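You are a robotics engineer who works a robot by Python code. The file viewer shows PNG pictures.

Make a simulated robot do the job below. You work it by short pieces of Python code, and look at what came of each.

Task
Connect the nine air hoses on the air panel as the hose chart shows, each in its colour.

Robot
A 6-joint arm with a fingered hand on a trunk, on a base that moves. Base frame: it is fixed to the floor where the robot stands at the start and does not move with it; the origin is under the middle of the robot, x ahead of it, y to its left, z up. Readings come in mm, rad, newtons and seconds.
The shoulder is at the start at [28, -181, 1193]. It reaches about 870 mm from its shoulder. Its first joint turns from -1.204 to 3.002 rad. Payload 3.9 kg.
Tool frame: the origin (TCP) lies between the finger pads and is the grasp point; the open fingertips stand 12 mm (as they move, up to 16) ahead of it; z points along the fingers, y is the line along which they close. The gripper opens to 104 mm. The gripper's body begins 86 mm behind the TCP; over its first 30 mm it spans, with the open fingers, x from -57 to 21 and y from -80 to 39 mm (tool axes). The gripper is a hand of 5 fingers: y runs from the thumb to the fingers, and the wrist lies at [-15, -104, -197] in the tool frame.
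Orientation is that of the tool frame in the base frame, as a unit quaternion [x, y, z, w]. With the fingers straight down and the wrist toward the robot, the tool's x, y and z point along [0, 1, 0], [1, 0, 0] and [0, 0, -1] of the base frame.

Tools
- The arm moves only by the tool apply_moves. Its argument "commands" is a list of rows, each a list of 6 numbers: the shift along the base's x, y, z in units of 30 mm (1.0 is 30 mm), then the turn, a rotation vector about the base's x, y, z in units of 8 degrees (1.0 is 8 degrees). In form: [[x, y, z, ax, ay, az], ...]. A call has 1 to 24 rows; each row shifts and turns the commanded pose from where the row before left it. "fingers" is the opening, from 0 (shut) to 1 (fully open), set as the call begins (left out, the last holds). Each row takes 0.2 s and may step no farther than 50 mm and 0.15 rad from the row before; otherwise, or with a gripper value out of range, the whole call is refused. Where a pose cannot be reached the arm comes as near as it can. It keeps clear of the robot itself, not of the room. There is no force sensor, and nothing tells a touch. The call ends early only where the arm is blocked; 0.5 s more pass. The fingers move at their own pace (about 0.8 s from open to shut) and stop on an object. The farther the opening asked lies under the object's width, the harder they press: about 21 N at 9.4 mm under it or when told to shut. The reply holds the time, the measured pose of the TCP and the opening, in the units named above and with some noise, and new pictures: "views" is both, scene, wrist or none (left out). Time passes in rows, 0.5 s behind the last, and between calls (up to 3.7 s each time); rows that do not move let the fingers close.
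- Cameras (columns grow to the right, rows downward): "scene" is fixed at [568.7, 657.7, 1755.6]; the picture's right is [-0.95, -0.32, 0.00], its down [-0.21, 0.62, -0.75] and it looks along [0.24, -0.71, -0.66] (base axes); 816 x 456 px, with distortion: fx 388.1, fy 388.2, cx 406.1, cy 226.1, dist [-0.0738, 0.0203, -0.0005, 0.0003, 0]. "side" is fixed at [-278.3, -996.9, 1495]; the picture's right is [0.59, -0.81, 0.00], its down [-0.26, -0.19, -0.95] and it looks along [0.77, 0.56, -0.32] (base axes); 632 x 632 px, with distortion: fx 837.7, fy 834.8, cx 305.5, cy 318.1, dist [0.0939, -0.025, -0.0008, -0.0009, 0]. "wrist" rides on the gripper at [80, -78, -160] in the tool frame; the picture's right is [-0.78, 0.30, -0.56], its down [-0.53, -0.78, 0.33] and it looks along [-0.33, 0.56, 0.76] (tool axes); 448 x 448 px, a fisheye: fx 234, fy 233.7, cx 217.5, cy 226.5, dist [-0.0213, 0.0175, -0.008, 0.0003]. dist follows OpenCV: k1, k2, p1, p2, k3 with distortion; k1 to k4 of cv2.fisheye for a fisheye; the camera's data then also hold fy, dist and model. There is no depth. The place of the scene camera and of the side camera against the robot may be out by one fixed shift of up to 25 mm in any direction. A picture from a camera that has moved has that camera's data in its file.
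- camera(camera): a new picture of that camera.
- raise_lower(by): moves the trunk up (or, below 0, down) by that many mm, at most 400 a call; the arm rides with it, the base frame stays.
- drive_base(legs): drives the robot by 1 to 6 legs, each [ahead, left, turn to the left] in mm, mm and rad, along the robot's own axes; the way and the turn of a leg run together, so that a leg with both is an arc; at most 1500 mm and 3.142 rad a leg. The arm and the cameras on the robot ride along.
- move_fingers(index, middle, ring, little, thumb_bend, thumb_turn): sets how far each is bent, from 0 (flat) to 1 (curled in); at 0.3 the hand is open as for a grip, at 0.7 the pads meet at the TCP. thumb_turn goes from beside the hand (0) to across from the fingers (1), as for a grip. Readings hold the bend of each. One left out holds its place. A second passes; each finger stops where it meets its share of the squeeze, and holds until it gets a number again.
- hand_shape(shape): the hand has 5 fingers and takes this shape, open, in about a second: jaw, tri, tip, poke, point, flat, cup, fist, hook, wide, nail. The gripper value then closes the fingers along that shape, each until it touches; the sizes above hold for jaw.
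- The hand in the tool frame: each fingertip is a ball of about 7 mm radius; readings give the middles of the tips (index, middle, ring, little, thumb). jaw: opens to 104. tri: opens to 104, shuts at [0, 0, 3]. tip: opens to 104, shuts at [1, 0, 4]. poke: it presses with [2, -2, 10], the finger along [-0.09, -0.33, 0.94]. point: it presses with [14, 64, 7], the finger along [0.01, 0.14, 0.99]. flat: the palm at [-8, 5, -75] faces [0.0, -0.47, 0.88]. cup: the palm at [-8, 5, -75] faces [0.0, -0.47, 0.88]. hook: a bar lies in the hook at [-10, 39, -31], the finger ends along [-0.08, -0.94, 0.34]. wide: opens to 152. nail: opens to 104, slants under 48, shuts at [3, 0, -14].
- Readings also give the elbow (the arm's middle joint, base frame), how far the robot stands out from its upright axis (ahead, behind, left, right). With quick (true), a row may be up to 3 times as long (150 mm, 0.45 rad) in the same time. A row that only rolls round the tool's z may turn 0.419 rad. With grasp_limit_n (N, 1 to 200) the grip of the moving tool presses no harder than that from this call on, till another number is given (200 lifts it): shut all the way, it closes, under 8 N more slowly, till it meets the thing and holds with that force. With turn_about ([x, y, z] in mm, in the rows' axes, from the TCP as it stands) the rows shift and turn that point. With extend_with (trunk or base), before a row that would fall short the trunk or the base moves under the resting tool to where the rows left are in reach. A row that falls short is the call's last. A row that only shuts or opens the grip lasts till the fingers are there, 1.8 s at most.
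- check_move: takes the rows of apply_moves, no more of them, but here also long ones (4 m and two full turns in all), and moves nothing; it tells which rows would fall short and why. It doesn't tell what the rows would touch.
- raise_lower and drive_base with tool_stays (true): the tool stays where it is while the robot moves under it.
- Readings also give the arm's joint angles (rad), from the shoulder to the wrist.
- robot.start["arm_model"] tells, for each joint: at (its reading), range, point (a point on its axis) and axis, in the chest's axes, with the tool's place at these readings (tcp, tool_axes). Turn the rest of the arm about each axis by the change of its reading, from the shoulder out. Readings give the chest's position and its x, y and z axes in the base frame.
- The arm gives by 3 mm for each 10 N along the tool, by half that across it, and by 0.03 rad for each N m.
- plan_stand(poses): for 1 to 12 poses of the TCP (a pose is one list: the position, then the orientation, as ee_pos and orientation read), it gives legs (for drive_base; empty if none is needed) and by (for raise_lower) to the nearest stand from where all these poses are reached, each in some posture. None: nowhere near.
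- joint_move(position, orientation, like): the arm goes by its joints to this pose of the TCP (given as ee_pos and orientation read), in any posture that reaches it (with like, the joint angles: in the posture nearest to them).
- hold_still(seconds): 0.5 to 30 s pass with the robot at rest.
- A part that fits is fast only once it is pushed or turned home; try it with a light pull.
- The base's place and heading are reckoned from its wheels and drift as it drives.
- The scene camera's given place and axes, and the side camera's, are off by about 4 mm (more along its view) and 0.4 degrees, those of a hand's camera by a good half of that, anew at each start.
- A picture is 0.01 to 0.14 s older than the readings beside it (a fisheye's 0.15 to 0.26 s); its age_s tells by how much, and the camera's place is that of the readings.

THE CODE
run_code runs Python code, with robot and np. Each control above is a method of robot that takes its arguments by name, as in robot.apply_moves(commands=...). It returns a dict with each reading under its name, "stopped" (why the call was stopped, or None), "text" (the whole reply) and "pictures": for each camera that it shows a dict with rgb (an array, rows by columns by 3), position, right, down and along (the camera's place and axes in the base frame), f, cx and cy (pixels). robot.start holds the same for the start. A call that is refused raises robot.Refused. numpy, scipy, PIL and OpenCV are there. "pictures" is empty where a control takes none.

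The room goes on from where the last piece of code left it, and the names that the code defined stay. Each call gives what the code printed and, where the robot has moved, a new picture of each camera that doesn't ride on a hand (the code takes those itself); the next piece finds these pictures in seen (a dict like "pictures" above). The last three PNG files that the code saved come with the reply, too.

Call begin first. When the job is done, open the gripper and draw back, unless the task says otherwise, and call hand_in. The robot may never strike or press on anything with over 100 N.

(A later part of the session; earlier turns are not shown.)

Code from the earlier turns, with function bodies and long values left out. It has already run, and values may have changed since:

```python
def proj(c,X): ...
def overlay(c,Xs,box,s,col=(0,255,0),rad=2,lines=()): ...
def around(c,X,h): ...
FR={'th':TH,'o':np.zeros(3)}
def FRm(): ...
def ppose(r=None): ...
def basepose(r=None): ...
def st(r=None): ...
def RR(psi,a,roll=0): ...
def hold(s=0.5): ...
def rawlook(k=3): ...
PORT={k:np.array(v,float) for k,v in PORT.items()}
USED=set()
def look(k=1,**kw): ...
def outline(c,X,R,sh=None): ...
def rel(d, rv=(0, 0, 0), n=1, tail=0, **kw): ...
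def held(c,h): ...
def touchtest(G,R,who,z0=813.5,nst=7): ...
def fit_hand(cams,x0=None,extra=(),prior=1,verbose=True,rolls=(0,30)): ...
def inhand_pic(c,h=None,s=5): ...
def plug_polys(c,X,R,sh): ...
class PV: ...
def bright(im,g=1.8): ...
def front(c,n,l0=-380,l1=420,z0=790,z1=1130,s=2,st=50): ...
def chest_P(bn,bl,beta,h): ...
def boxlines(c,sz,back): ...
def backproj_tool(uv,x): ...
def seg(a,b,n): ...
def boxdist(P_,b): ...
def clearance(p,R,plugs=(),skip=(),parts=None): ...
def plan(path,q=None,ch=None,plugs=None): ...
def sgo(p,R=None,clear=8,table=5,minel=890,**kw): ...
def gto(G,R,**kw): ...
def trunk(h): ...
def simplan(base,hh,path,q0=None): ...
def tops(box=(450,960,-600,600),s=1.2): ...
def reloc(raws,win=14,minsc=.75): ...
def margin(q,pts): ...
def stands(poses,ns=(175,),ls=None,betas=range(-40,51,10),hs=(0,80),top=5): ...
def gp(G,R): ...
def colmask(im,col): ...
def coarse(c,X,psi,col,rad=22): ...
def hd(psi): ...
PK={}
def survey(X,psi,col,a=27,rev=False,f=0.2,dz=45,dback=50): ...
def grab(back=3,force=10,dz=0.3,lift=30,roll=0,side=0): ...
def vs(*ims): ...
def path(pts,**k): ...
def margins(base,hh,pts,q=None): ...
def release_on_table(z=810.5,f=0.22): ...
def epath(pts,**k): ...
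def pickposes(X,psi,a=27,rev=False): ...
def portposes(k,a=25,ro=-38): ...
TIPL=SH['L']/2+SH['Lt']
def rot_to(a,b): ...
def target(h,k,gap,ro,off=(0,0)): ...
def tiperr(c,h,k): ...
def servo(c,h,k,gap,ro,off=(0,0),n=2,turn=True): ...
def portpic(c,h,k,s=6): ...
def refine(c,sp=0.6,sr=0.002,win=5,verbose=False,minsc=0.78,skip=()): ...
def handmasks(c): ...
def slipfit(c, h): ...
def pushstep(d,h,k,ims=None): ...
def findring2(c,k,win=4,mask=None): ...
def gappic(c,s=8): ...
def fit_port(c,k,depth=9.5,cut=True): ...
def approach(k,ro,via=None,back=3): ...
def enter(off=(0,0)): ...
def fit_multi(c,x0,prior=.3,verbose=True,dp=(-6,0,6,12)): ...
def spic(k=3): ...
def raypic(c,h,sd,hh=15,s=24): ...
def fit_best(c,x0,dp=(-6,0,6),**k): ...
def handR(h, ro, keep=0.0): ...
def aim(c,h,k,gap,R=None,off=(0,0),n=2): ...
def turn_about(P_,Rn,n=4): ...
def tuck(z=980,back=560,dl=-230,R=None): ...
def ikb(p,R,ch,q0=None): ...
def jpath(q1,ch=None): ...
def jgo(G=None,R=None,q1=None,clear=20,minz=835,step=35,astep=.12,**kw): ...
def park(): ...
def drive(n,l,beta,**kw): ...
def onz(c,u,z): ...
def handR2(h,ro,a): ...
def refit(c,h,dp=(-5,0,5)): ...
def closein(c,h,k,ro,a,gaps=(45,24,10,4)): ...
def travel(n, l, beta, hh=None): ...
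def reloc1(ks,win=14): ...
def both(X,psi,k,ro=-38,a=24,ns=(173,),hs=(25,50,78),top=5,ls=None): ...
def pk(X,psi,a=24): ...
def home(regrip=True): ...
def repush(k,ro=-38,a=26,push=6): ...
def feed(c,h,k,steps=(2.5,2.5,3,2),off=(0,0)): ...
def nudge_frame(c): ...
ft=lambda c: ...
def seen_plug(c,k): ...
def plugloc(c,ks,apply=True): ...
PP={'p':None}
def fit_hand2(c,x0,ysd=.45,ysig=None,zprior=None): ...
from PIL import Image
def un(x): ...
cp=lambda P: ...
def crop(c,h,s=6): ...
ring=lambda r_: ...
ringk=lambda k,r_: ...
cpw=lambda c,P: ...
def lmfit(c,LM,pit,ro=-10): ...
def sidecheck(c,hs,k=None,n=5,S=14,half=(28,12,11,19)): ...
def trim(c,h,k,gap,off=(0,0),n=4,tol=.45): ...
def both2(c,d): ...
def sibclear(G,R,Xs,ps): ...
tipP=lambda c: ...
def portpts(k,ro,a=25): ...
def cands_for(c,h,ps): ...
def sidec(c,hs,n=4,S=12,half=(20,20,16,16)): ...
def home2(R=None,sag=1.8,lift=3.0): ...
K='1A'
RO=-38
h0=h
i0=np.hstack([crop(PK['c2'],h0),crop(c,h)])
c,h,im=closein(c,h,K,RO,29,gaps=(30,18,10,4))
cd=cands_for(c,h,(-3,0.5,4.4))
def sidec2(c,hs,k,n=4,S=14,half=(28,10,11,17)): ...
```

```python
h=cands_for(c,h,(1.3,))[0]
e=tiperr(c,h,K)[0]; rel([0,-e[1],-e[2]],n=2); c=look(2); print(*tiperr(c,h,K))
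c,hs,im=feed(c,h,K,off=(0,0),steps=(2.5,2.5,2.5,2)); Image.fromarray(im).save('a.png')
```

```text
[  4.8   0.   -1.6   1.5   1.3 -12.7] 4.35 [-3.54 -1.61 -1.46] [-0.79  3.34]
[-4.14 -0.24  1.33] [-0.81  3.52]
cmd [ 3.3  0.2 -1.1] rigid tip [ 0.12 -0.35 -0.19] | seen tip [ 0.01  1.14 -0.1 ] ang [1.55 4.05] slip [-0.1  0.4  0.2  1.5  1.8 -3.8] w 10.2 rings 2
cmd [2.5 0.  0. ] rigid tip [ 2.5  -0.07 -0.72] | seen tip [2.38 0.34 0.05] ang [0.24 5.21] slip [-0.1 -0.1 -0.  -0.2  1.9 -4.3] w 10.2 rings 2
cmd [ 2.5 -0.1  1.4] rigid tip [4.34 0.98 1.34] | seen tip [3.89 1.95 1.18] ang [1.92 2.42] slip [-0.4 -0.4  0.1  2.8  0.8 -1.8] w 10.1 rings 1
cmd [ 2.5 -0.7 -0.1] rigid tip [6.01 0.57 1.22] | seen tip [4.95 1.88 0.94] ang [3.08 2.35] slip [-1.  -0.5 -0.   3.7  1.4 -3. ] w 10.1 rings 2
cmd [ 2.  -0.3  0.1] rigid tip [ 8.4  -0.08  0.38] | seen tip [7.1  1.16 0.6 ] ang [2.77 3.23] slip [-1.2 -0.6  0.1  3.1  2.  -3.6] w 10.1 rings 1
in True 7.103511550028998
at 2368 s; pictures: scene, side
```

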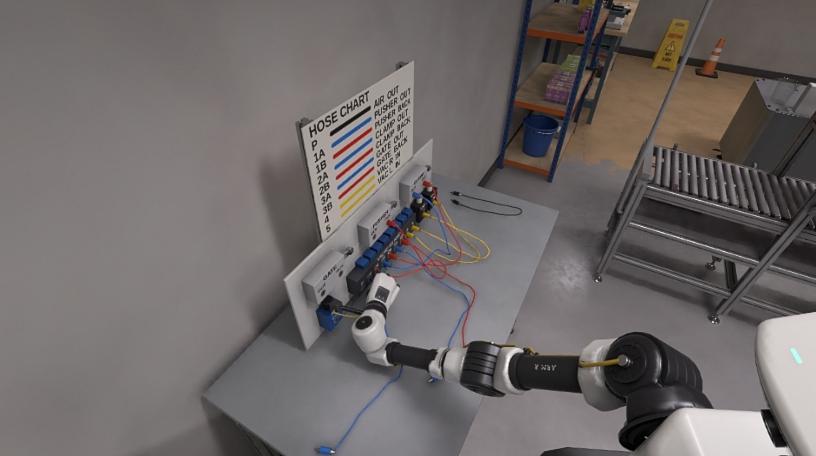

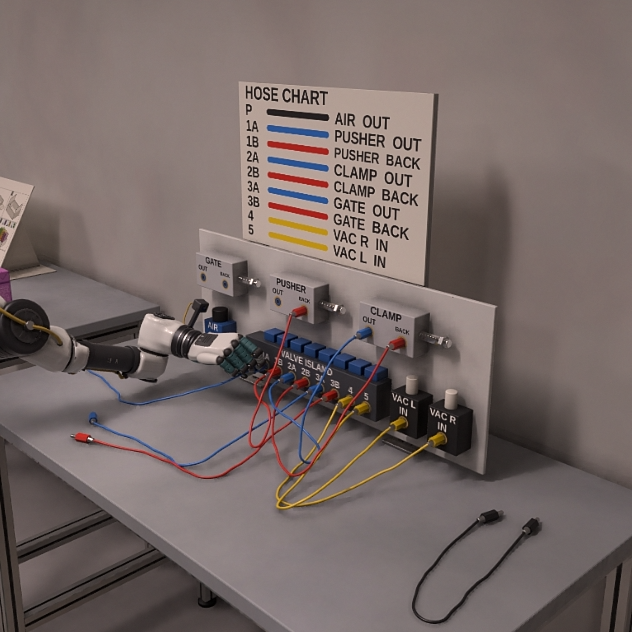

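```python
print(clearance(*gp(PORT[K]+[13.5-TIPL+1,0,0],RR(0,33,RO)),USED)[:4])
im=home2(RR(0,33,RO),sag=1.2,lift=2.0); Image.fromarray(im).save('a.png')
```

```text
[(2.3, 'thumb', 'valve'), (3.2, 'index', 'valve'), (8.9, 'index', 'plug1B'), (14.3, 'curled', 'fer1B')]
 open: depth 7.1 g [-4.  -0.2  0.9]
 regrip depth 7.0 err [-0.  -0.5 -0.5] rings 2
 depth 8.2 grip [-5.6  1.2  1.1] lag 0.9 w 7.9
 depth 9.3 grip [-5.4  1.   0.8] lag 2.7 w 8.0
 depth 12.6 grip [-5.2  0.6  0.5] lag 1.8 w 8.1
 depth 13.8 grip [-5.1  0.8  0.6] lag 4.3 w 8.6
 after light pull 13.8
1A FINAL [13.79 -0.31  0.31  0.15  2.54] 4.8 rings 3
at 2391 s; pictures: scene, side, a.png
```

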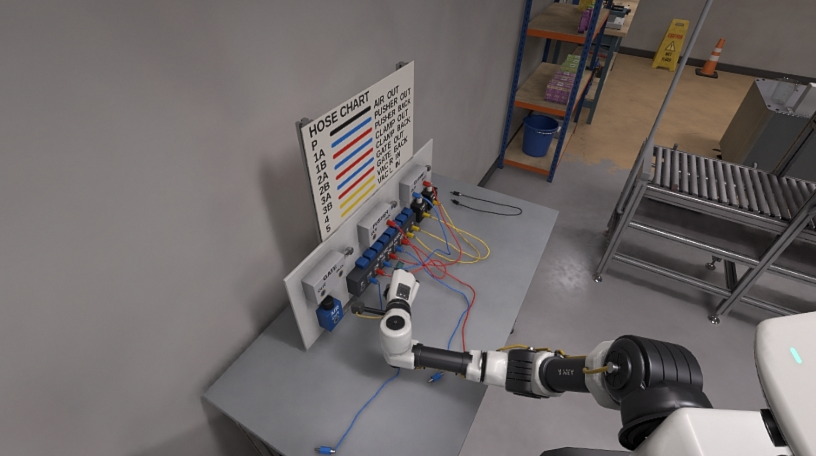

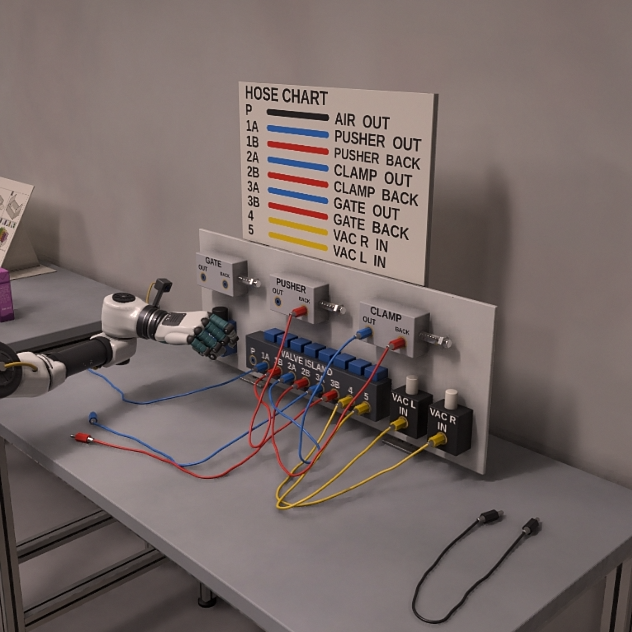

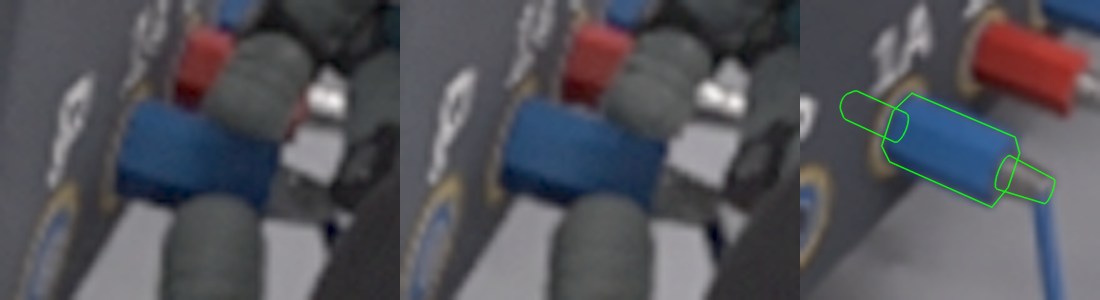

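```python
print(ppose()[0]); gto((770,170,960),RR(5,26,-15),fingers=0.2); trunk(78)
print(margins((130,900,20),78,pk((740,562),15,26))); drive(128,900,21); st()
jgo((700,550,915),RR(15,26),fingers=0.2)
TILT=26.; im=survey((740,562),15,'blue',a=26); Image.fromarray(im).save('a.png')
```

```text
[816.65 139.8  921.  ]
['1.8[-0.1, 0.7, 1.9, -0.0, -1.5, 2.0]', '2.2[-0.1, 0.6, 1.7, -0.2, -1.3, 2.0]', '2.4[0.1, 0.4, 1.4, -0.3, -1.1, 1.9]']
base [127.4 900.3  21.2]
tcp [727.58 523.52 945.3 ] w 21.6 q [ 0.13  0.56  1.67 -0.44 -1.63  1.9 ] elbow [332.21 591.6  997.2 ] trunk -377.0
plug [742.27 566.56 806.9 ] 24.5 score 1.0 rms [4.8] | free [742.18 566.58 807.22] 24.3 [-0.48 -4.66] rings 0
at 2400 s; pictures: scene, side, a.png
```

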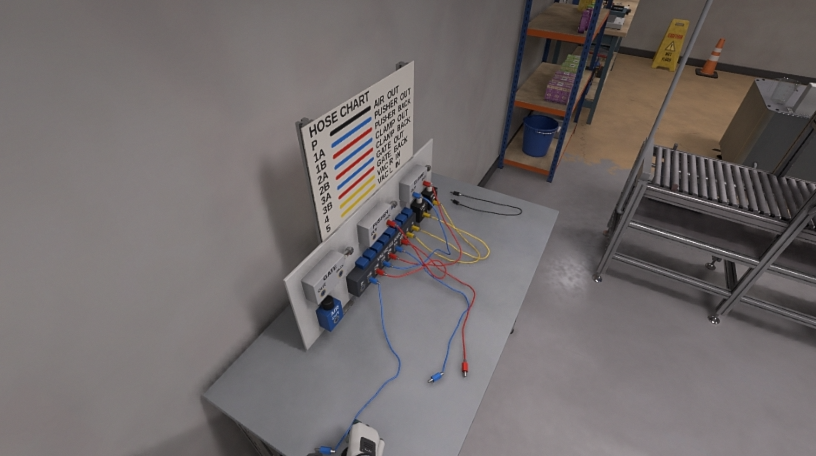

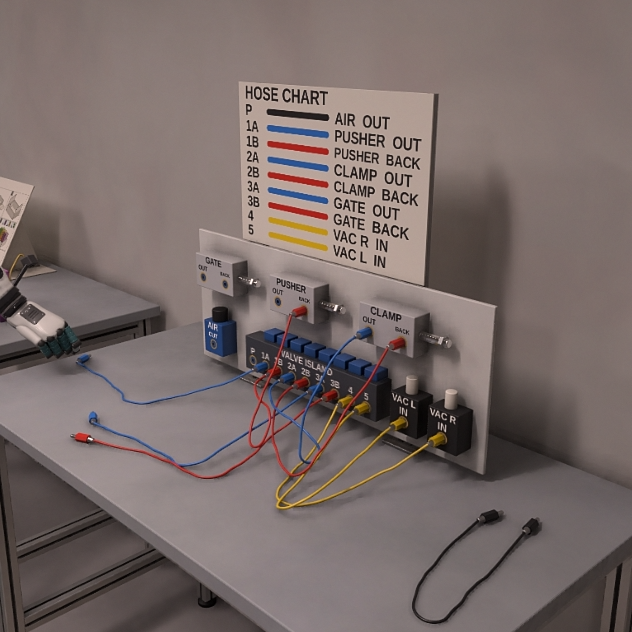

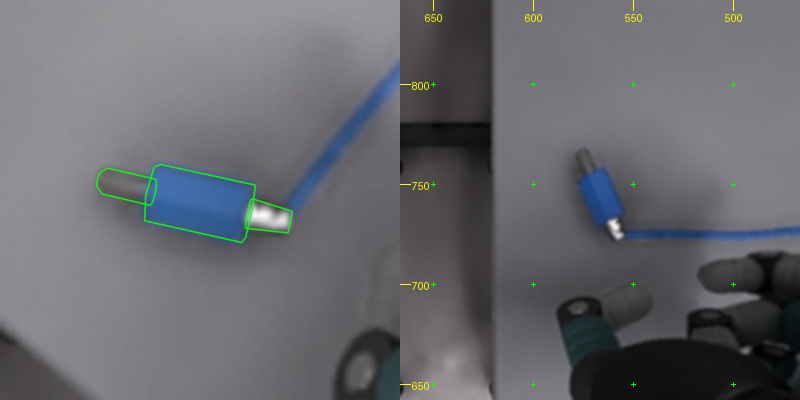

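```python
im=grab(back=6,force=10,dz=0); PP['p']=(0,2); h=refit(PK['c2'],dict(x=[6,0,-2,0,0,0])); h0=h; PP['p']=None; K='PO'; RO=-36
A=((780,480,880),RR(15,26)); B=((800,400,910),RR(10,26)); C=((800,250,990),RR(5,27,-10)); D=((805,97,1022),RR(0,27,RO))
print(margins(basepose(),78,[A,B]),margins((168,700,20),78,[B,C]),margins((168,520,18),78,[C,D]+portpts(K,RO,28)))
assert path([A,B],step=14); drive(166,700,20,tool_stays=True); assert path([C],step=14); drive(168,520,18,tool_stays=True); assert path([D],step=14)
reloc([rawlook(1)]); c=look(2); h=refit(c,h); print(*tiperr(c,h,K),c['width'],len(c['ob']))
Image.fromarray(np.hstack([crop(PK['c2'],h0),crop(c,h)])).save('a.png')
```

```text
tips before [[ -7.31 -16.98  -0.12]
 [ -5.87  18.42   1.92]] after [ -6.09 -10.17   0.22  -6.6   14.53   1.87] w 11.4
width 10.6
fit [ 5.3  0.1 -4.1  4.2  0.1 -5.8] [2.84, 2.84, 2.85] tip spread [0. 0. 0.]
['1.7[0.2, 0.7, 1.4, 0.0, -1.2, 1.9]', '1.3[0.3, 0.8, 1.1, 0.1, -1.1, 1.8]'] ['2.2[0.3, 0.4, 1.5, -0.3, -1.5, 1.8]', '1.3[0.2, 0.8, 1.6, -0.1, -1.5, 1.9]'] ['1.5[0.5, 0.2, 1.5, -0.7, -1.6, 1.7]', '2.6[0.4, 0.5, 1.4, -0.9, -1.4, 1.8]', '2.6[0.3, 0.5, 1.4, -0.8, -1.4, 1.8]', '1.9[0.6, 0.4, 0.9, -1.0, -1.2, 1.9]']
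base [166.4 704.8  19.8]
base [165.2 523.8  18. ]
too few rings [[('PO', array([110.83, 232.73]))]]
fit [ 4.5 -0.  -4.1 -3.5 -9.  -5.4] [7.65, 7.69, 7.83] tip spread [0.  0.6 0.7]
[-60.14  -3.82   2.4 ] [-7.42 -4.37] 10.6 0
at 2431 s; pictures: scene, side, a.png
```

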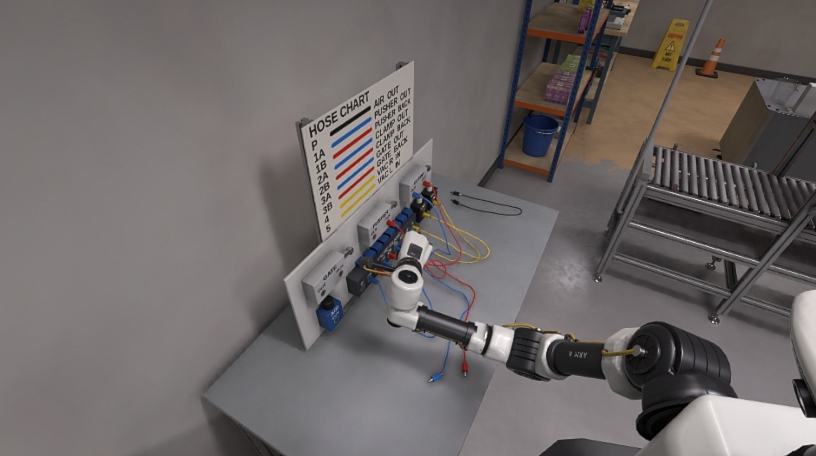

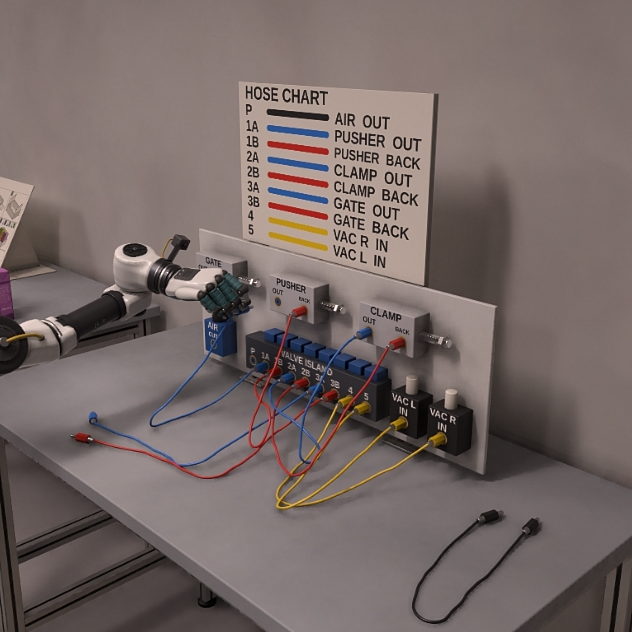

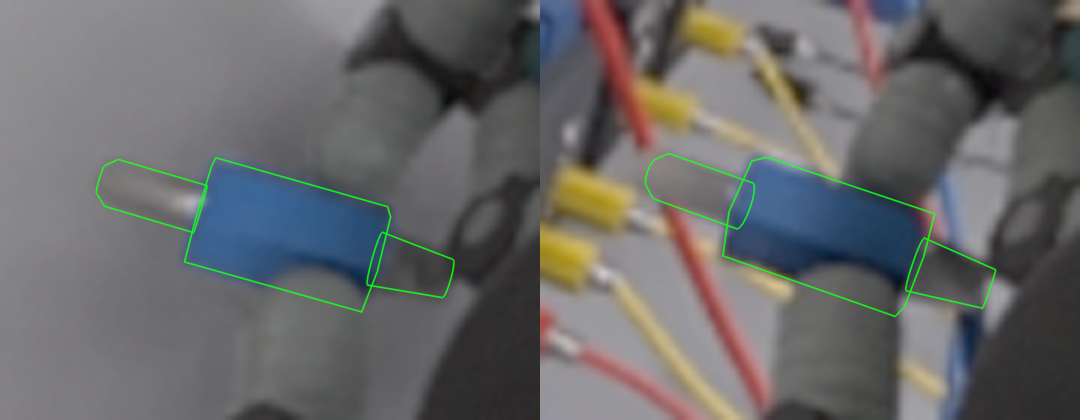

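```python
reloc1(['PO']); c=look(2); print(len(c['ob'])); 
try: plugloc(c,['PB','1B','2A','2B'],apply=False)
except Exception as e: print(e)
PP['p']=(0,1); h=refit(c,h0,(0,)); PP['p']=None
aim(c,h,K,24,handR2(h,RO,26),n=4); c=look(3); print(len(c['ob']),c['tp']-c['rp']); nudge_frame(c); cd=cands_for(c,h,(-5,0,6))
Image.fromarray(sidec2(c,cd,K,S=12,half=(38,8,9,23))).save('a.png'); Image.fromarray(portpic(c,cd[1],K,6)).save('b.png')
```

```text
PO False (array([110.74, 232.67]), 0.7715135812759399, array([ 895.  ,  107.51, 1019.08])) [117.19 232.88]
shift [-4.37 -3.82] [ 0. -0.]
2
  PB [-0.6  0.3  1.2] 7.6  1B [ 0.1 -0.2 54.7] 5.6  2A [ 0.4 -0.4 -5.5] 5.7  2B [-0.3 -0.4 -2. ] 6.2
 plugloc extra [0.01 0.03 0.02] total [ 0.1  -0.11 -0.33] maxres 2.1
fit [ 5.4 -0.  -3.9  3.2  0.  -5.8] [9.01] tip spread [0.]
2 [-0.22 -0.56  0.58]
[ 4.8  0.  -3.7  0.  -5.  -8.2] 7.78 [-23.63  -2.43  -0.89] [-5.09 -2.24]
[ 5.4  0.  -3.8  2.3  0.  -8.6] 7.79 [-22.89  -0.41   0.29] [-0.35  0.5 ]
[ 5.5  0.1 -3.9  5.   6.  -8.4] 7.82 [-22.91   2.15   1.72] [5.36 3.78]
at 2437 s; pictures: scene, side, a.png, b.png
```

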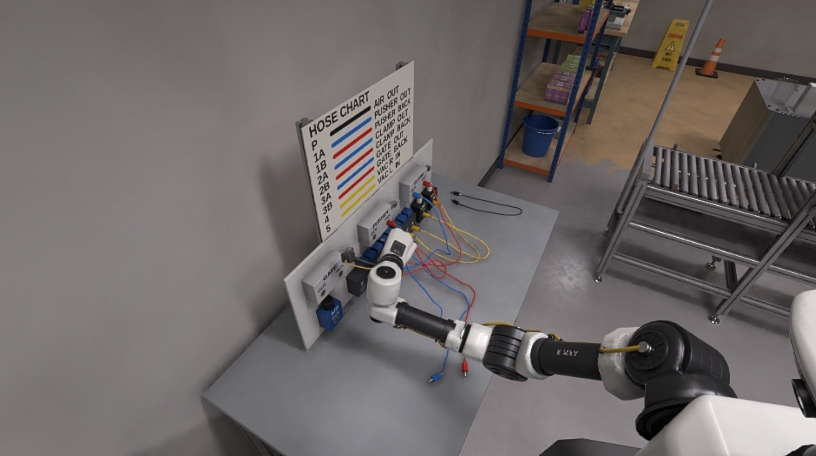

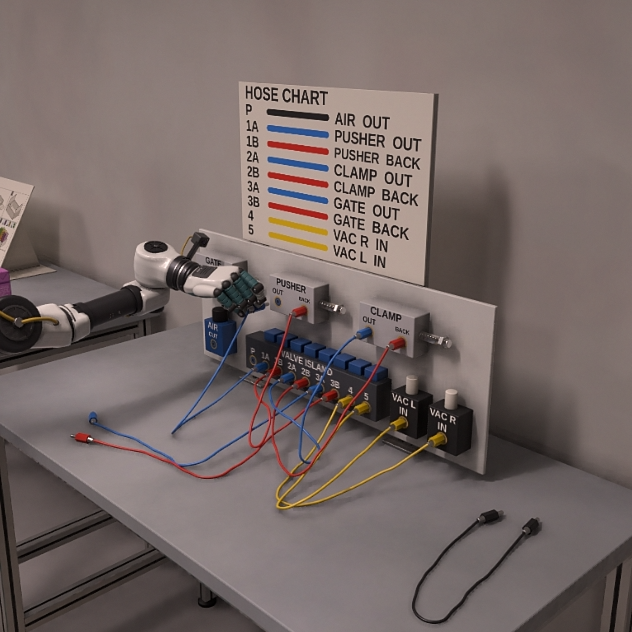

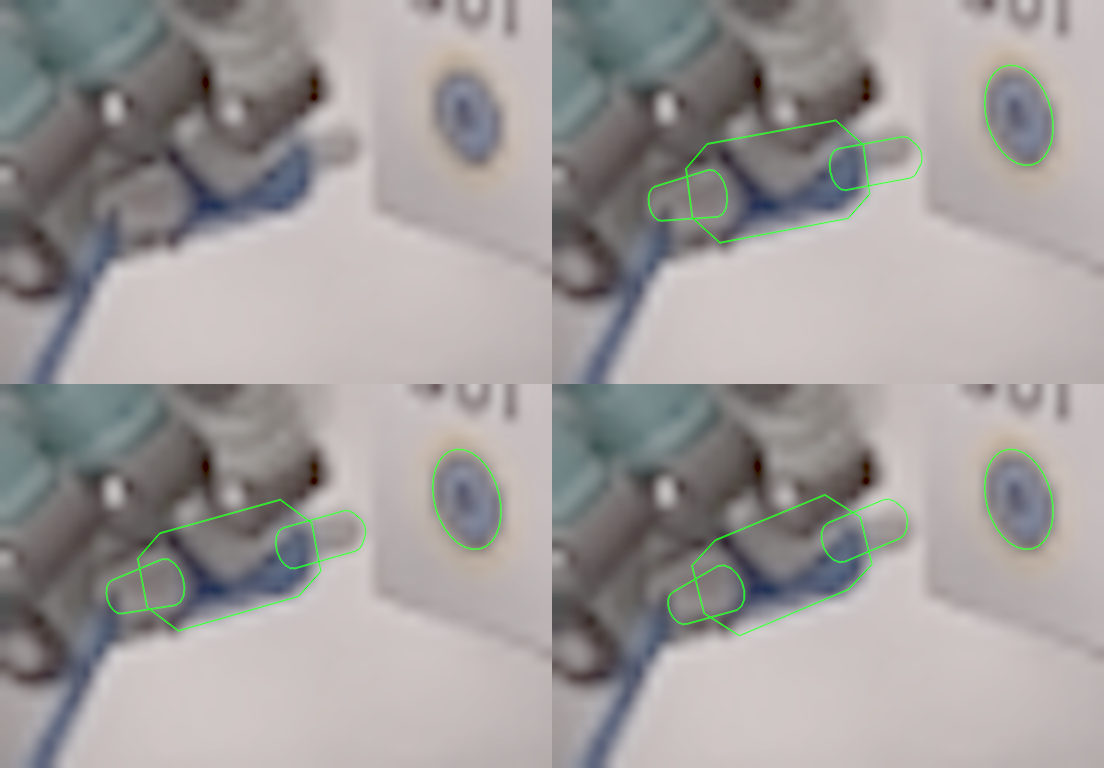

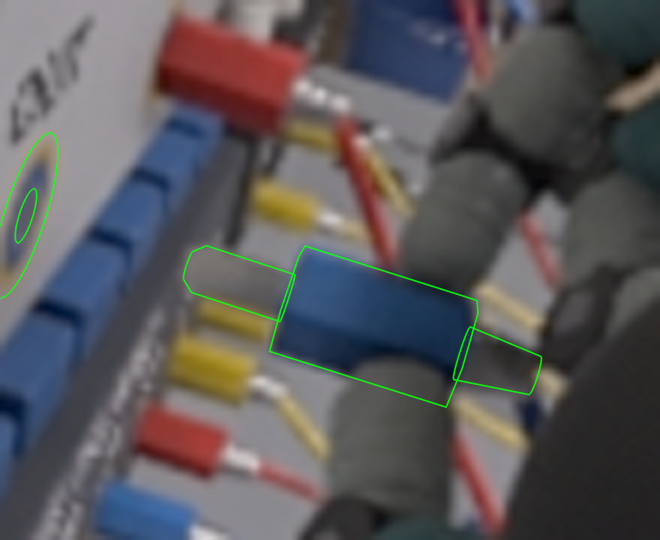

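```python
PP['p']=(0.3,1.0); h=cd[1]
c,h,im=closein(c,h,K,RO,26,gaps=(14,9,4)); Image.fromarray(np.hstack([sidec2(c,[h],K,n=2)])).save('b.png')
c,hs,im=feed(c,h,K,off=(0,0),steps=(2.5,2.5,2.5,2)); Image.fromarray(im).save('a.png'); PP['p']=None
```

```text
clear at home [(8.7, 'thumb', 'cylp'), (10.8, 'index', 'cylp')] plug axis [1. 0. 0.]
fit [ 4.9 -0.  -3.   3.3  0.3 -8.1] [7.39, 7.46, 7.49] tip spread [0.  0.1 0.1]
14 err [-14.45   0.24  -0.46] [ 0.59 -0.48] rings 1 w 9.6
fit [ 5.  -0.  -4.   3.   0.3 -5.9] [8.77, 8.79, 8.86] tip spread [0. 0. 0.]
9 err [-8.55  1.36 -0.07] [ 0.94 -0.34] rings 1 w 9.6
fit [ 5.  -0.  -4.4  2.7  0.3 -5. ] [7.57] tip spread [0.]
4 err [-5.33 -1.2   0.96] [ 0.63 -0.15] rings 0 w 9.6
cmd [ 4.5  1.  -0.8] rigid tip [ 0.73 -0.56  0.05] | seen tip [ 1.08 -0.22  1.11] ang [1.71 1.79] slip [ 0.4 -0.2  0.1 -0.3  2.1  2.5] w 9.5 rings 0
cmd [2.5 0.  0. ] rigid tip [ 3.39 -1.24  0.12] | seen tip [ 2.86 -0.62  0.15] ang [2.46 0.37] slip [-0.5 -0.  -0.2  1.1  1.4 -0.9] w 9.6 rings 0
cmd [2.5 1.  0. ] rigid tip [ 4.15  0.7  -1.81] | seen tip [ 3.27  0.9  -0.48] ang [1.46 2.74] slip [-0.8 -0.2 -0.1 -1.   2.8  2. ] w 9.1 rings 0
cmd [ 2.5 -0.1  1. ] rigid tip [ 6.81 -0.75 -0.81] | seen tip [ 6.21 -0.73  0.12] ang [0.65 1.78] slip [-0.6 -0.   0.  -1.2  1.6  1.7] w 8.7 rings 0
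cmd [2.  0.6 0.4] rigid tip [8.38 0.48 0.41] | seen tip [ 6.96 -0.65  0.76] ang [-2.04  0.95] slip [-1.4  0.1 -0.1 -2.9 -0.7  4. ] w 8.4 rings 0
in True 6.964755497522447
at 2450 s; pictures: scene, side, b.png
```

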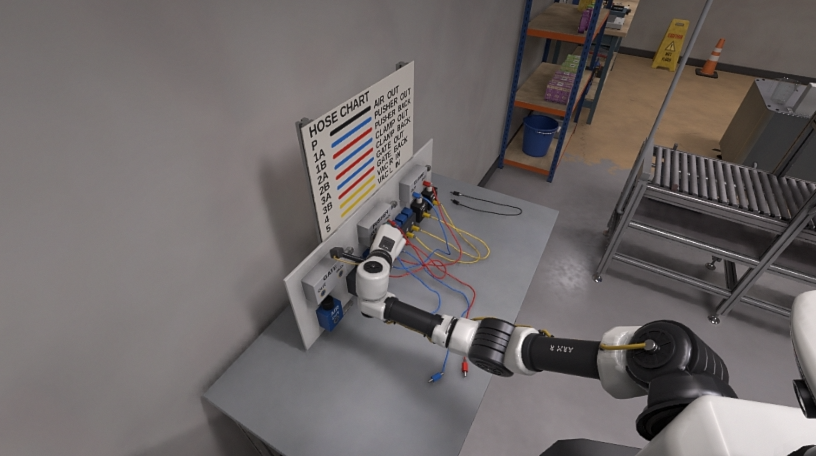

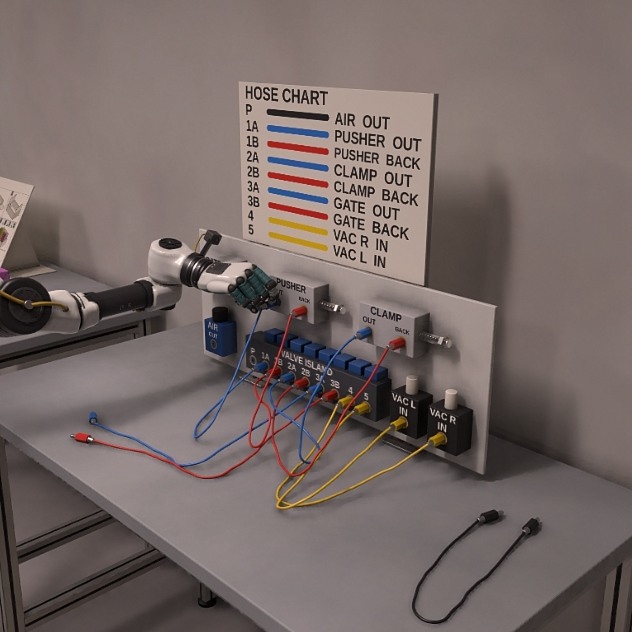

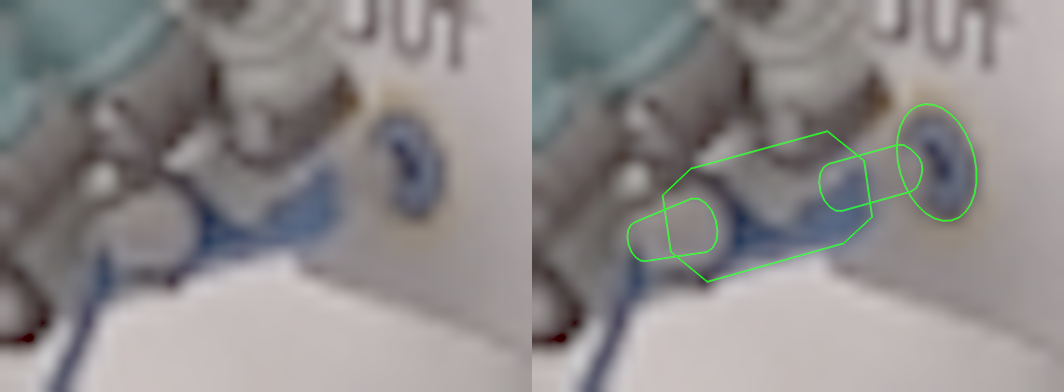

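```python
im=home2(RR(0,30,RO)); Image.fromarray(im).save('a.png')
```

```text
open: depth 7.2 g [-5.1  1.1  4.1]
 regrip depth 6.0 err [-0.3  0.1 -1.8] rings 0
 regrip depth 6.4 err [ 0.   0.8 -0.2] rings 0
 depth 7.5 grip [-4.6 -0.1  0.2] lag 1.8 w 9.4
 depth 8.6 grip [-4.2 -0.   0.3] lag 3.3 w 9.9
 depth 13.6 grip [-3.9  0.3  0.7] lag 1.6 w 9.9
 depth 13.6 grip [-3.6  0.4  0.8] lag 4.3 w 9.3
 after light pull 13.6
PO FINAL [12.35 -0.04  0.04 -2.66 -0.42] 7.0 rings 1
at 2474 s; pictures: scene, side, a.png
```

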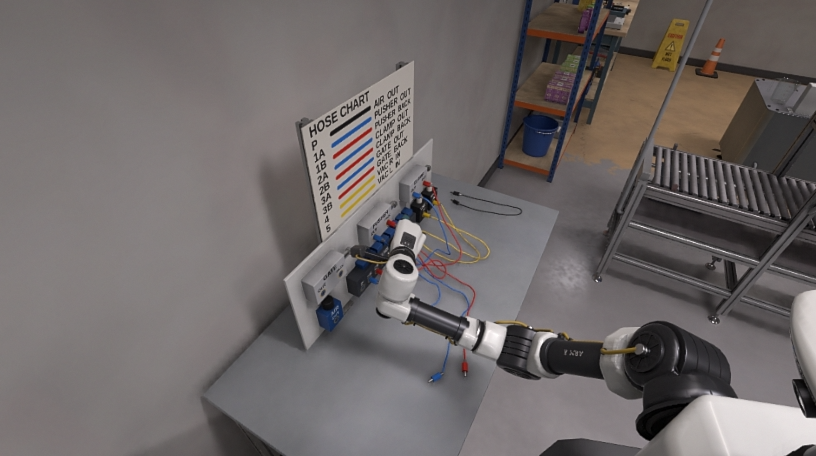

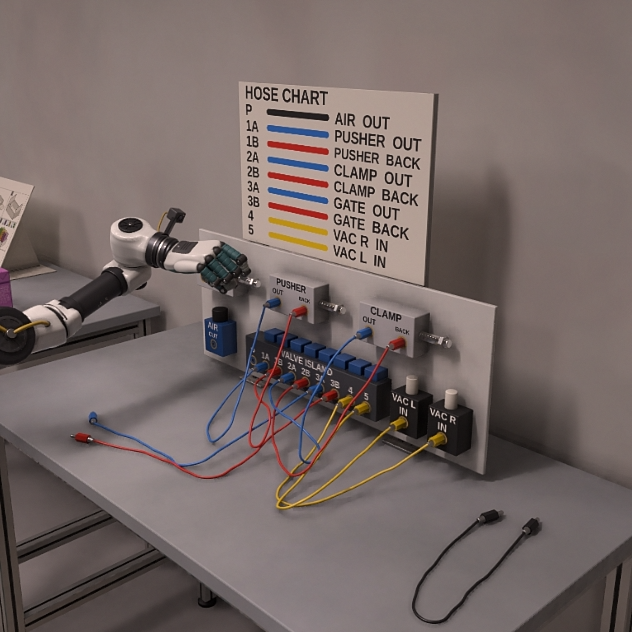

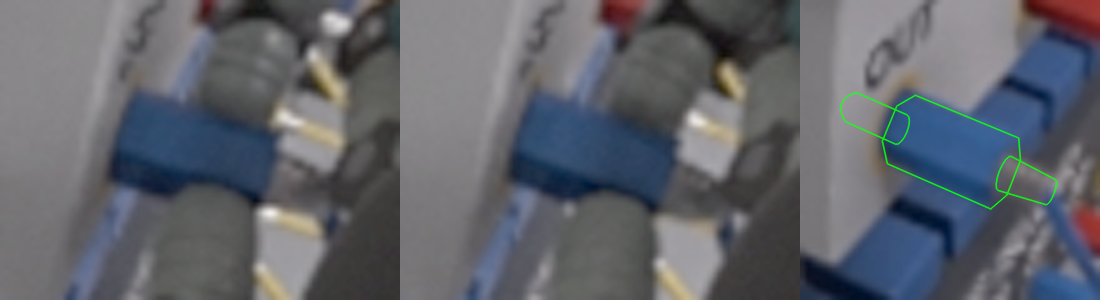

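```python
ims=[]
for d in ([30,0,0],[10,0,-5]):
    rel(d,n=2); c=look(3); o=[(k,)+fit_port(c,k,13.5) for k in ('PO','PB')]; print(len(c['ob']),[(k,x[0].round(2),round(r,1)) for k,x,r,_ in o],clearance(c['tp'],c['tR'],USED)[0])
    Xp,Rp,_=o[0][3]; ims.append(np.hstack([bright(overlay(c,[],around(c,Xp,30),7,lines=L_),1.5) for L_ in ([],outline(c,Xp,Rp))]))
Image.fromarray(np.vstack(ims)).save('a.png')
```

```text
0 [('PO', np.float64(11.89), np.float64(9.5)), ('PB', np.float64(12.17), np.float64(8.4))] (40.8, 'thumb', 'ferPO')
0 [('PO', np.float64(13.28), np.float64(10.1)), ('PB', np.float64(12.94), np.float64(7.6))] (32.2, 'thumb', 'cylp')
at 2479 s; pictures: scene, side, a.png
```

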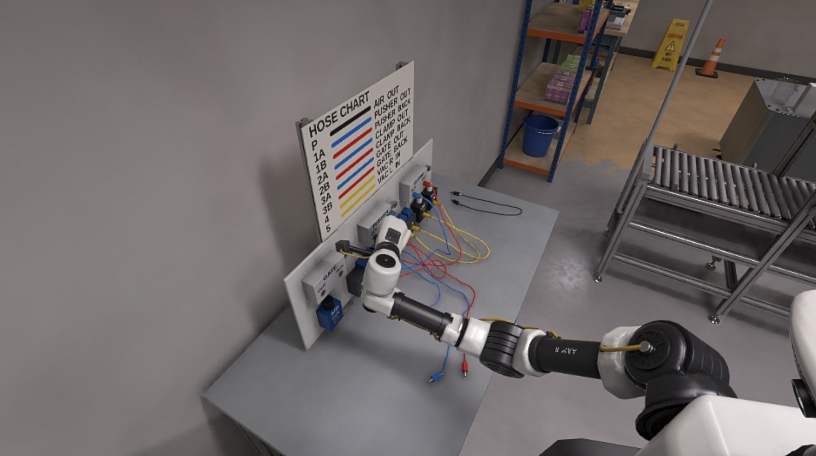

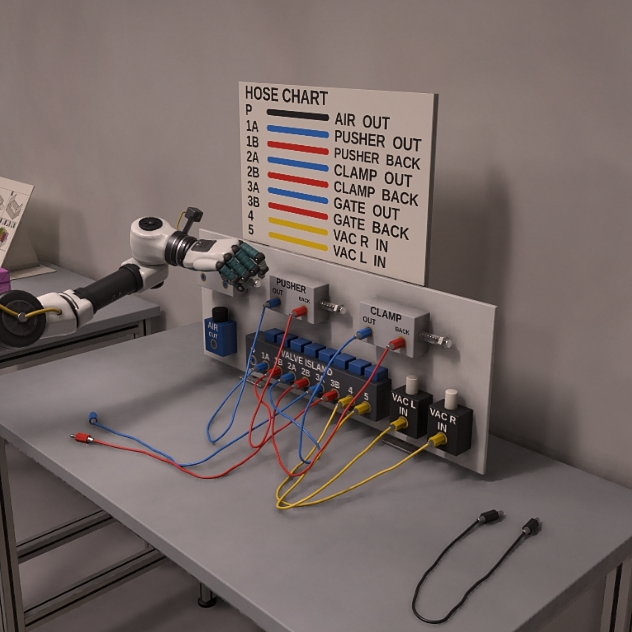

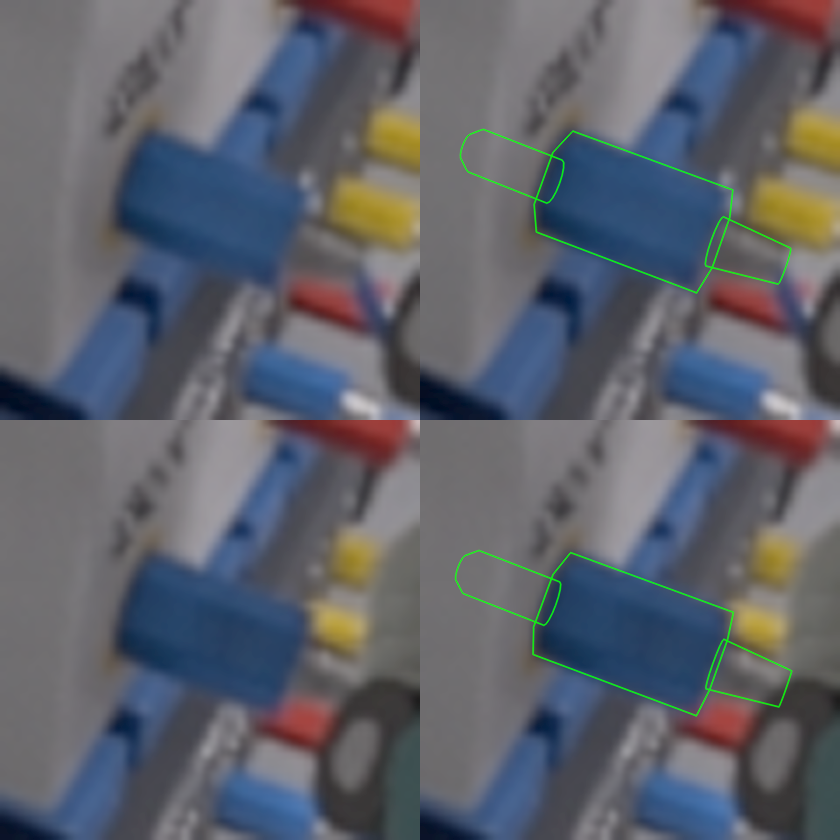

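```python
for X,psi in (((862,-422),-15),((882,-475),5)):
    P_=[gp(G,R) for G,R in pk(X,psi,20)[1:]]
    print(X,[clearance(p,R,USED,skip=('table',))[0] for p,R in P_],stands(P_,ns=(172,),ls=np.arange(-350,101,50),betas=range(0,41,10),hs=(0,40),top=4))
print(stands([gp(G,R) for G,R in [((800,-430,900),RR(0,24)),((720,-440,1000),RR(0,42)),((680,-440,1150),RR(10,60)),((690,-450,1300),RR(15,75)),((700,-450,1425),RR(20,80))]],ns=(50,100,150),ls=np.arange(-300,101,50),betas=range(0,31,10),hs=(78,),top=4))
```

```text
(862, -422) [(43.1, 'cam', 'rodc'), (13.1, 'cam', 'plate')] [(np.float64(1.38), 172, 0, 20, 0, [0.7, 0.5, 0.7, -0.3, -1.4, 2.0]), (np.float64(1.36), 172, 0, 30, 40, [0.5, 0.7, 0.8, -0.1, -1.4, 2.2]), (np.float64(1.17), 172, -50, 30, 40, [0.5, 0.6, 0.9, -0.2, -1.5, 2.2]), (np.float64(1.13), 172, -100, 20, 40, [0.8, 0.3, 0.6, -0.5, -1.4, 2.2])]
(882, -475) [(81.9, 'cam', 'plate'), (37.1, 'cam', 'plate')] [(np.float64(1.8), 172, -100, 20, 0, [0.6, 0.5, 1.0, -0.3, -1.3, 1.8]), (np.float64(1.78), 172, -50, 20, 0, [0.6, 0.6, 0.9, -0.2, -1.2, 1.7]), (np.float64(1.76), 172, -150, 30, 40, [0.4, 0.6, 1.0, -0.2, -1.3, 2.0]), (np.float64(1.76), 172, -200, 30, 40, [0.5, 0.5, 1.1, -0.3, -1.4, 2.0])]
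[(np.float64(1.3), 50, -300, 30, 78, [1.0, 0.4, 2.0, -0.4, -1.7, 1.7]), (np.float64(1.27), 100, -100, 10, 78, [1.0, 0.7, 2.0, 0.1, -1.6, 1.8]), (np.float64(1.15), 50, -250, 30, 78, [0.9, 0.7, 2.1, -0.2, -1.7, 1.9]), (np.float64(0.94), 50, -200, 20, 78, [1.0, 0.5, 2.0, -0.2, -1.6, 1.8])]
at 2479 s; pictures: none, as the robot has not moved
```

```python
rel([-50,0,10],n=2); jgo((715,200,1040),RR(40,18),fingers=0.2); drive(110,500,20); drive(110,-120,21); st()
jgo((700,-450,960),RR(15,20)); drive(170,-120,21); trunk(20)
gto((810,-465,900),RR(5,22)); TILT=22.
im=survey((882,-475),5,'black',a=22); Image.fromarray(im).save('a.png')
```

```text
Traceback (most recent call last):
  File "code292", line 1, in <module>
    rel([-50,0,10],n=2); jgo((715,200,1040),RR(40,18),fingers=0.2); drive(110,500,20); drive(110,-120,21); st()
                         ~~~^^^^^^^^^^^^^^^^^^^^^^^^^^^^^^^^^^^^^^
  File "code92", line 16, in jgo
    if q1 is None: raise Exception('no posture for %s'%np.round(G))
                   ^^^^^^^^^^^^^^^^^^^^^^^^^^^^^^^^^^^^^^^^^^^^^^^^
Exception: no posture for [ 715  200 1040]
at 2480 s; pictures: scene, side
```

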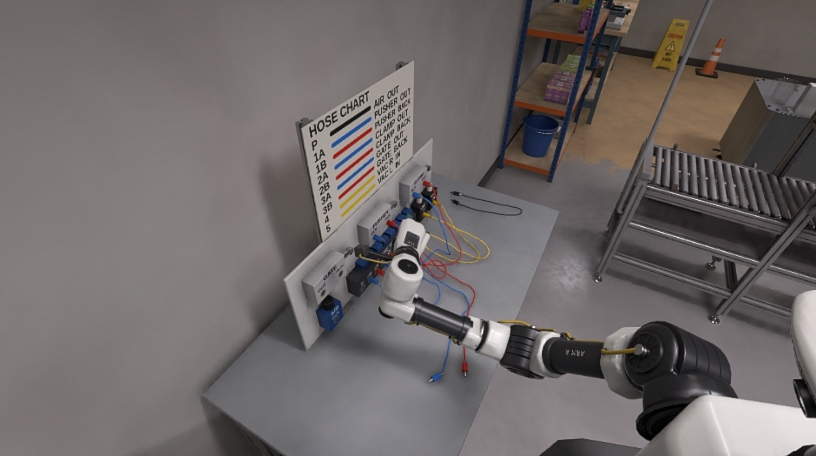

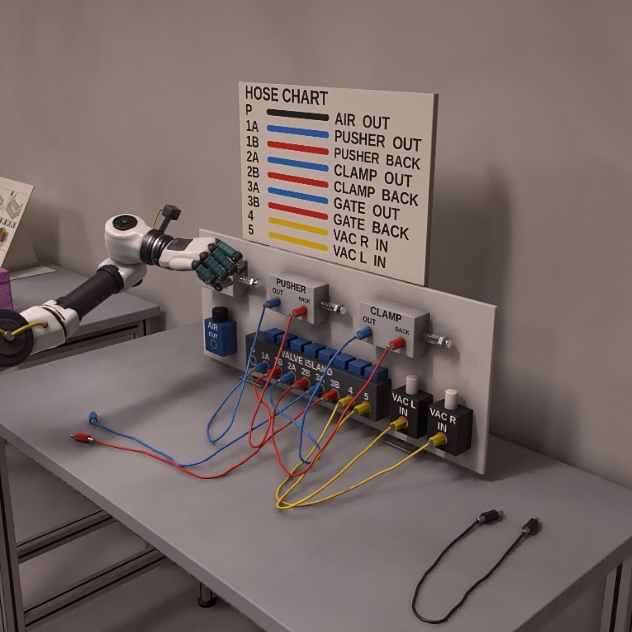

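```python
print(ppose()[0]); drive(75,524,18); drive(75,-120,21); st()
jgo((720,-460,940),RR(15,22)); drive(170,-120,21); trunk(20); st()
gto((825,-470,900),RR(5,22)); TILT=22.
im=survey((882,-475),5,'black',a=22); Image.fromarray(im).save('a.png')
```

```text
[ 808.16  103.47 1065.1 ]
base [ 77.2 524.2  17.8]
base [  89.8 -127.6   21.7]
base [  76.1 -121.    21.7]
tcp [ 746.75 -488.53 1064.3 ] w 21.3 q [ 0.43  0.48  1.45 -0.86 -1.47  1.68] elbow [ 347.9  -372.64 1015.6 ] trunk -377.0
base [ 169.1 -120.    21.6]
tcp [ 819.   -459.15  930.1 ] w 21.3 q [ 0.33  0.71  1.7   0.03 -1.68  1.73] elbow [ 433.52 -442.2   979.7 ] trunk -319.0
plug [ 882.98 -464.23  806.9 ] 7.8 score 0.99 rms [3.2] | free [ 882.82 -463.33  809.38] 9.5 [4.78 6.49] rings 0
at 2497 s; pictures: scene, side, a.png
```

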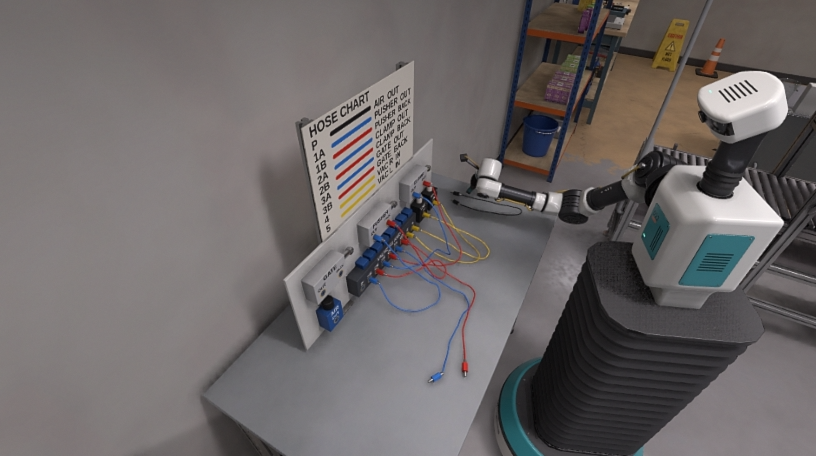

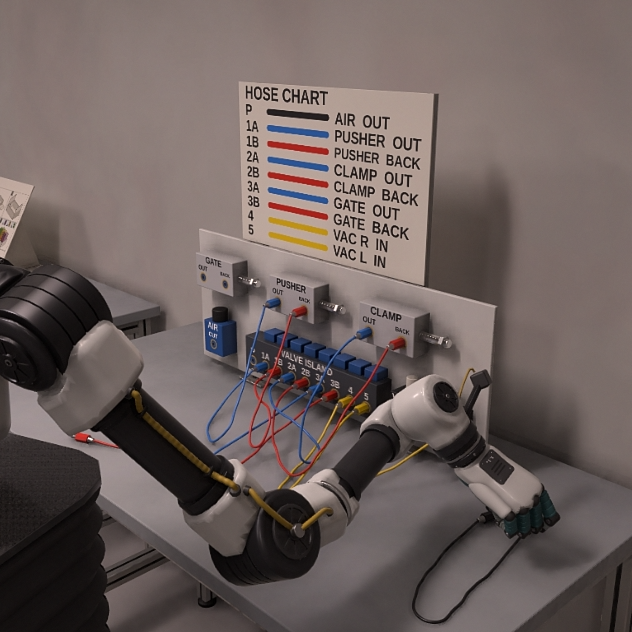

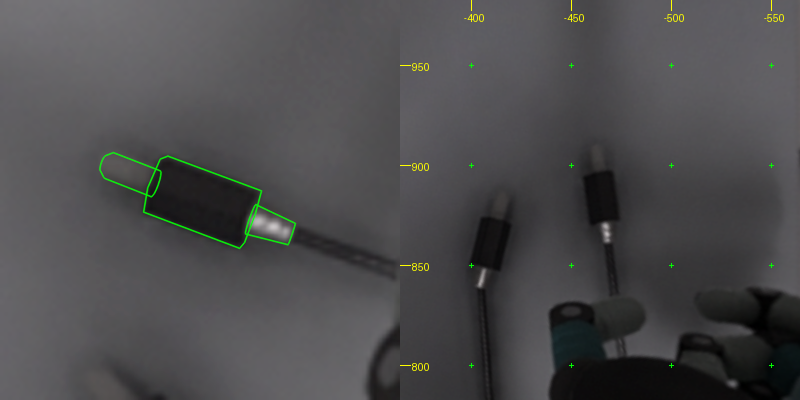

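```python
Xs=PK['X']-[0,11,0]; ps=PK['psi']; FR['o']=FR['o']+FRm()@np.array([0,11.,0])
for a_ in (24,27):
    P_=pk((861,-421),-10,a_); print(a_,margins(basepose(),20,P_),margins((172,-40,24),20,P_),clearance(*gp(*P_[2]),USED,skip=('table',))[:2],sibclear(P_[2][0]-hd(-10)*3,P_[2][1],Xs,ps))
```

```text
24 ['0.7[0.5, 0.3, 1.4, -0.5, -1.8, 2.0]', '1.4[0.5, 0.3, 1.3, -0.5, -1.7, 2.1]', '1.8[0.6, 0.3, 0.9, -0.5, -1.5, 2.1]'] ['0.9[0.3, 0.7, 1.5, -0.1, -1.8, 2.1]', '1.6[0.3, 0.6, 1.4, -0.2, -1.7, 2.1]', '2.1[0.5, 0.5, 1.0, -0.3, -1.4, 2.1]'] [(31.3, 'cam', 'sr'), (33.5, 'cam', 'plate')] [(np.float64(20.7), 'index'), (np.float64(25.8), 'curled')]
27 ['0.9[0.5, 0.3, 1.5, -0.5, -1.8, 2.0]', '1.4[0.4, 0.3, 1.4, -0.5, -1.7, 2.1]', '1.8[0.6, 0.3, 1.0, -0.5, -1.4, 2.2]'] ['1.1[0.3, 0.7, 1.5, -0.1, -1.8, 2.1]', '1.7[0.3, 0.6, 1.4, -0.2, -1.6, 2.2]', '2.2[0.5, 0.5, 1.0, -0.3, -1.4, 2.2]'] [(34.2, 'cam', 'sr'), (41.1, 'palm', 'ferVR')] [(np.float64(21.0), 'index'), (np.float64(26.0), 'curled')]
at 2497 s; pictures: none, as the robot has not moved
```

```python
TILT=24.; rel([0,0,25],n=2); im0=survey((861,-421),-12,'black',a=24)
im=grab(back=3,force=10,dz=0); Image.fromarray(np.hstack([im0,im])).save('a.png')
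```

```text
plug [ 859.58 -420.38  806.9 ] -12.9 score 0.97 rms [3.3] | free [ 859.65 -419.65  808.46] -12.0 [1.93 7.06] rings 0
tips before [[ -2.22 -17.94  -0.26]
 [ -2.28  18.25   0.86]] after [ -1.91 -12.21  -0.91  -3.23  13.97   2.12] w 11.2
width 11.2
at 2511 s; pictures: scene, side
```

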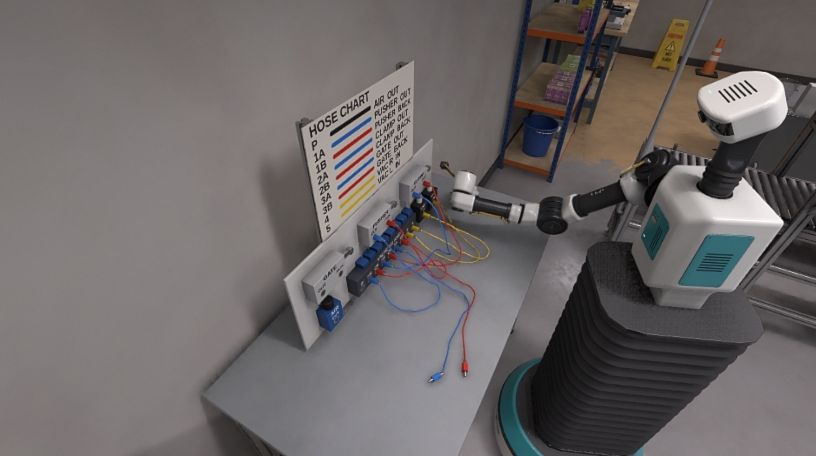

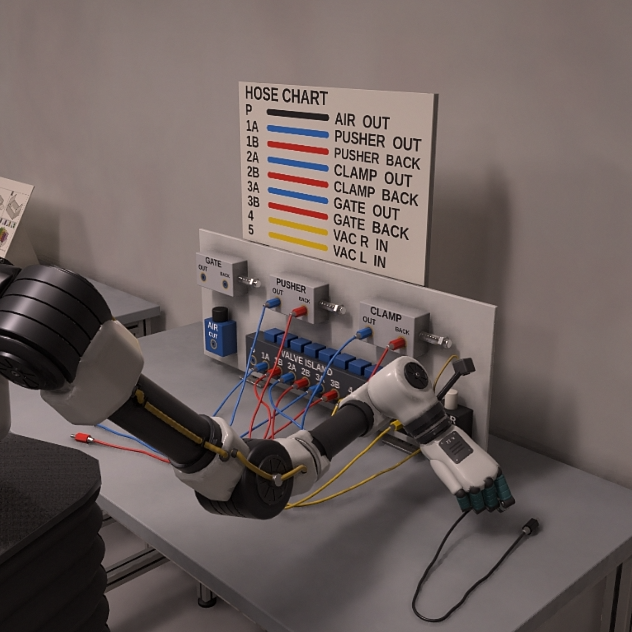

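```python
P0=((790,-435,910),RR(0,26))
lift=[((735,-440,1000),RR(3,42)),((705,-450,1150),RR(10,60)),((745,-455,1300),RR(15,75)),((790,-460,1385),RR(20,80)),((780,-460,1425),RR(20,80))]
print(margins(basepose(),78,[P0]),margins((90,-100,11),78,[P0]+lift))
assert path([P0],step=14); trunk(78); drive(90,-100,11,tool_stays=True)
assert path(lift[:3],step=14); assert path(lift[3:],step=6); hold(1); st()
```

```text
['1.8[0.3, 0.4, 1.5, -0.3, -1.6, 2.0]'] ['1.4[0.7, 0.2, 0.9, -0.6, -1.3, 1.9]', '1.7[0.4, 0.3, 1.6, -0.5, -1.4, 1.9]', '2.4[0.4, 0.5, 2.0, -0.2, -1.4, 2.0]', '2.2[0.7, 0.6, 1.9, -0.1, -1.3, 1.9]', '2.4[1.0, 0.5, 1.7, 0.0, -1.3, 1.8]', '2.5[1.1, 0.5, 1.6, 0.0, -1.3, 1.7]']
base [ 86.5 -95.2  11.1]
tcp [ 793.14 -456.17 1420.4 ] w 8.8 q [ 1.1   0.54  1.63  0.01 -1.33  1.7 ] elbow [ 434.12 -384.73 1163.5 ] trunk -375.0
at 2534 s; pictures: scene, side
```

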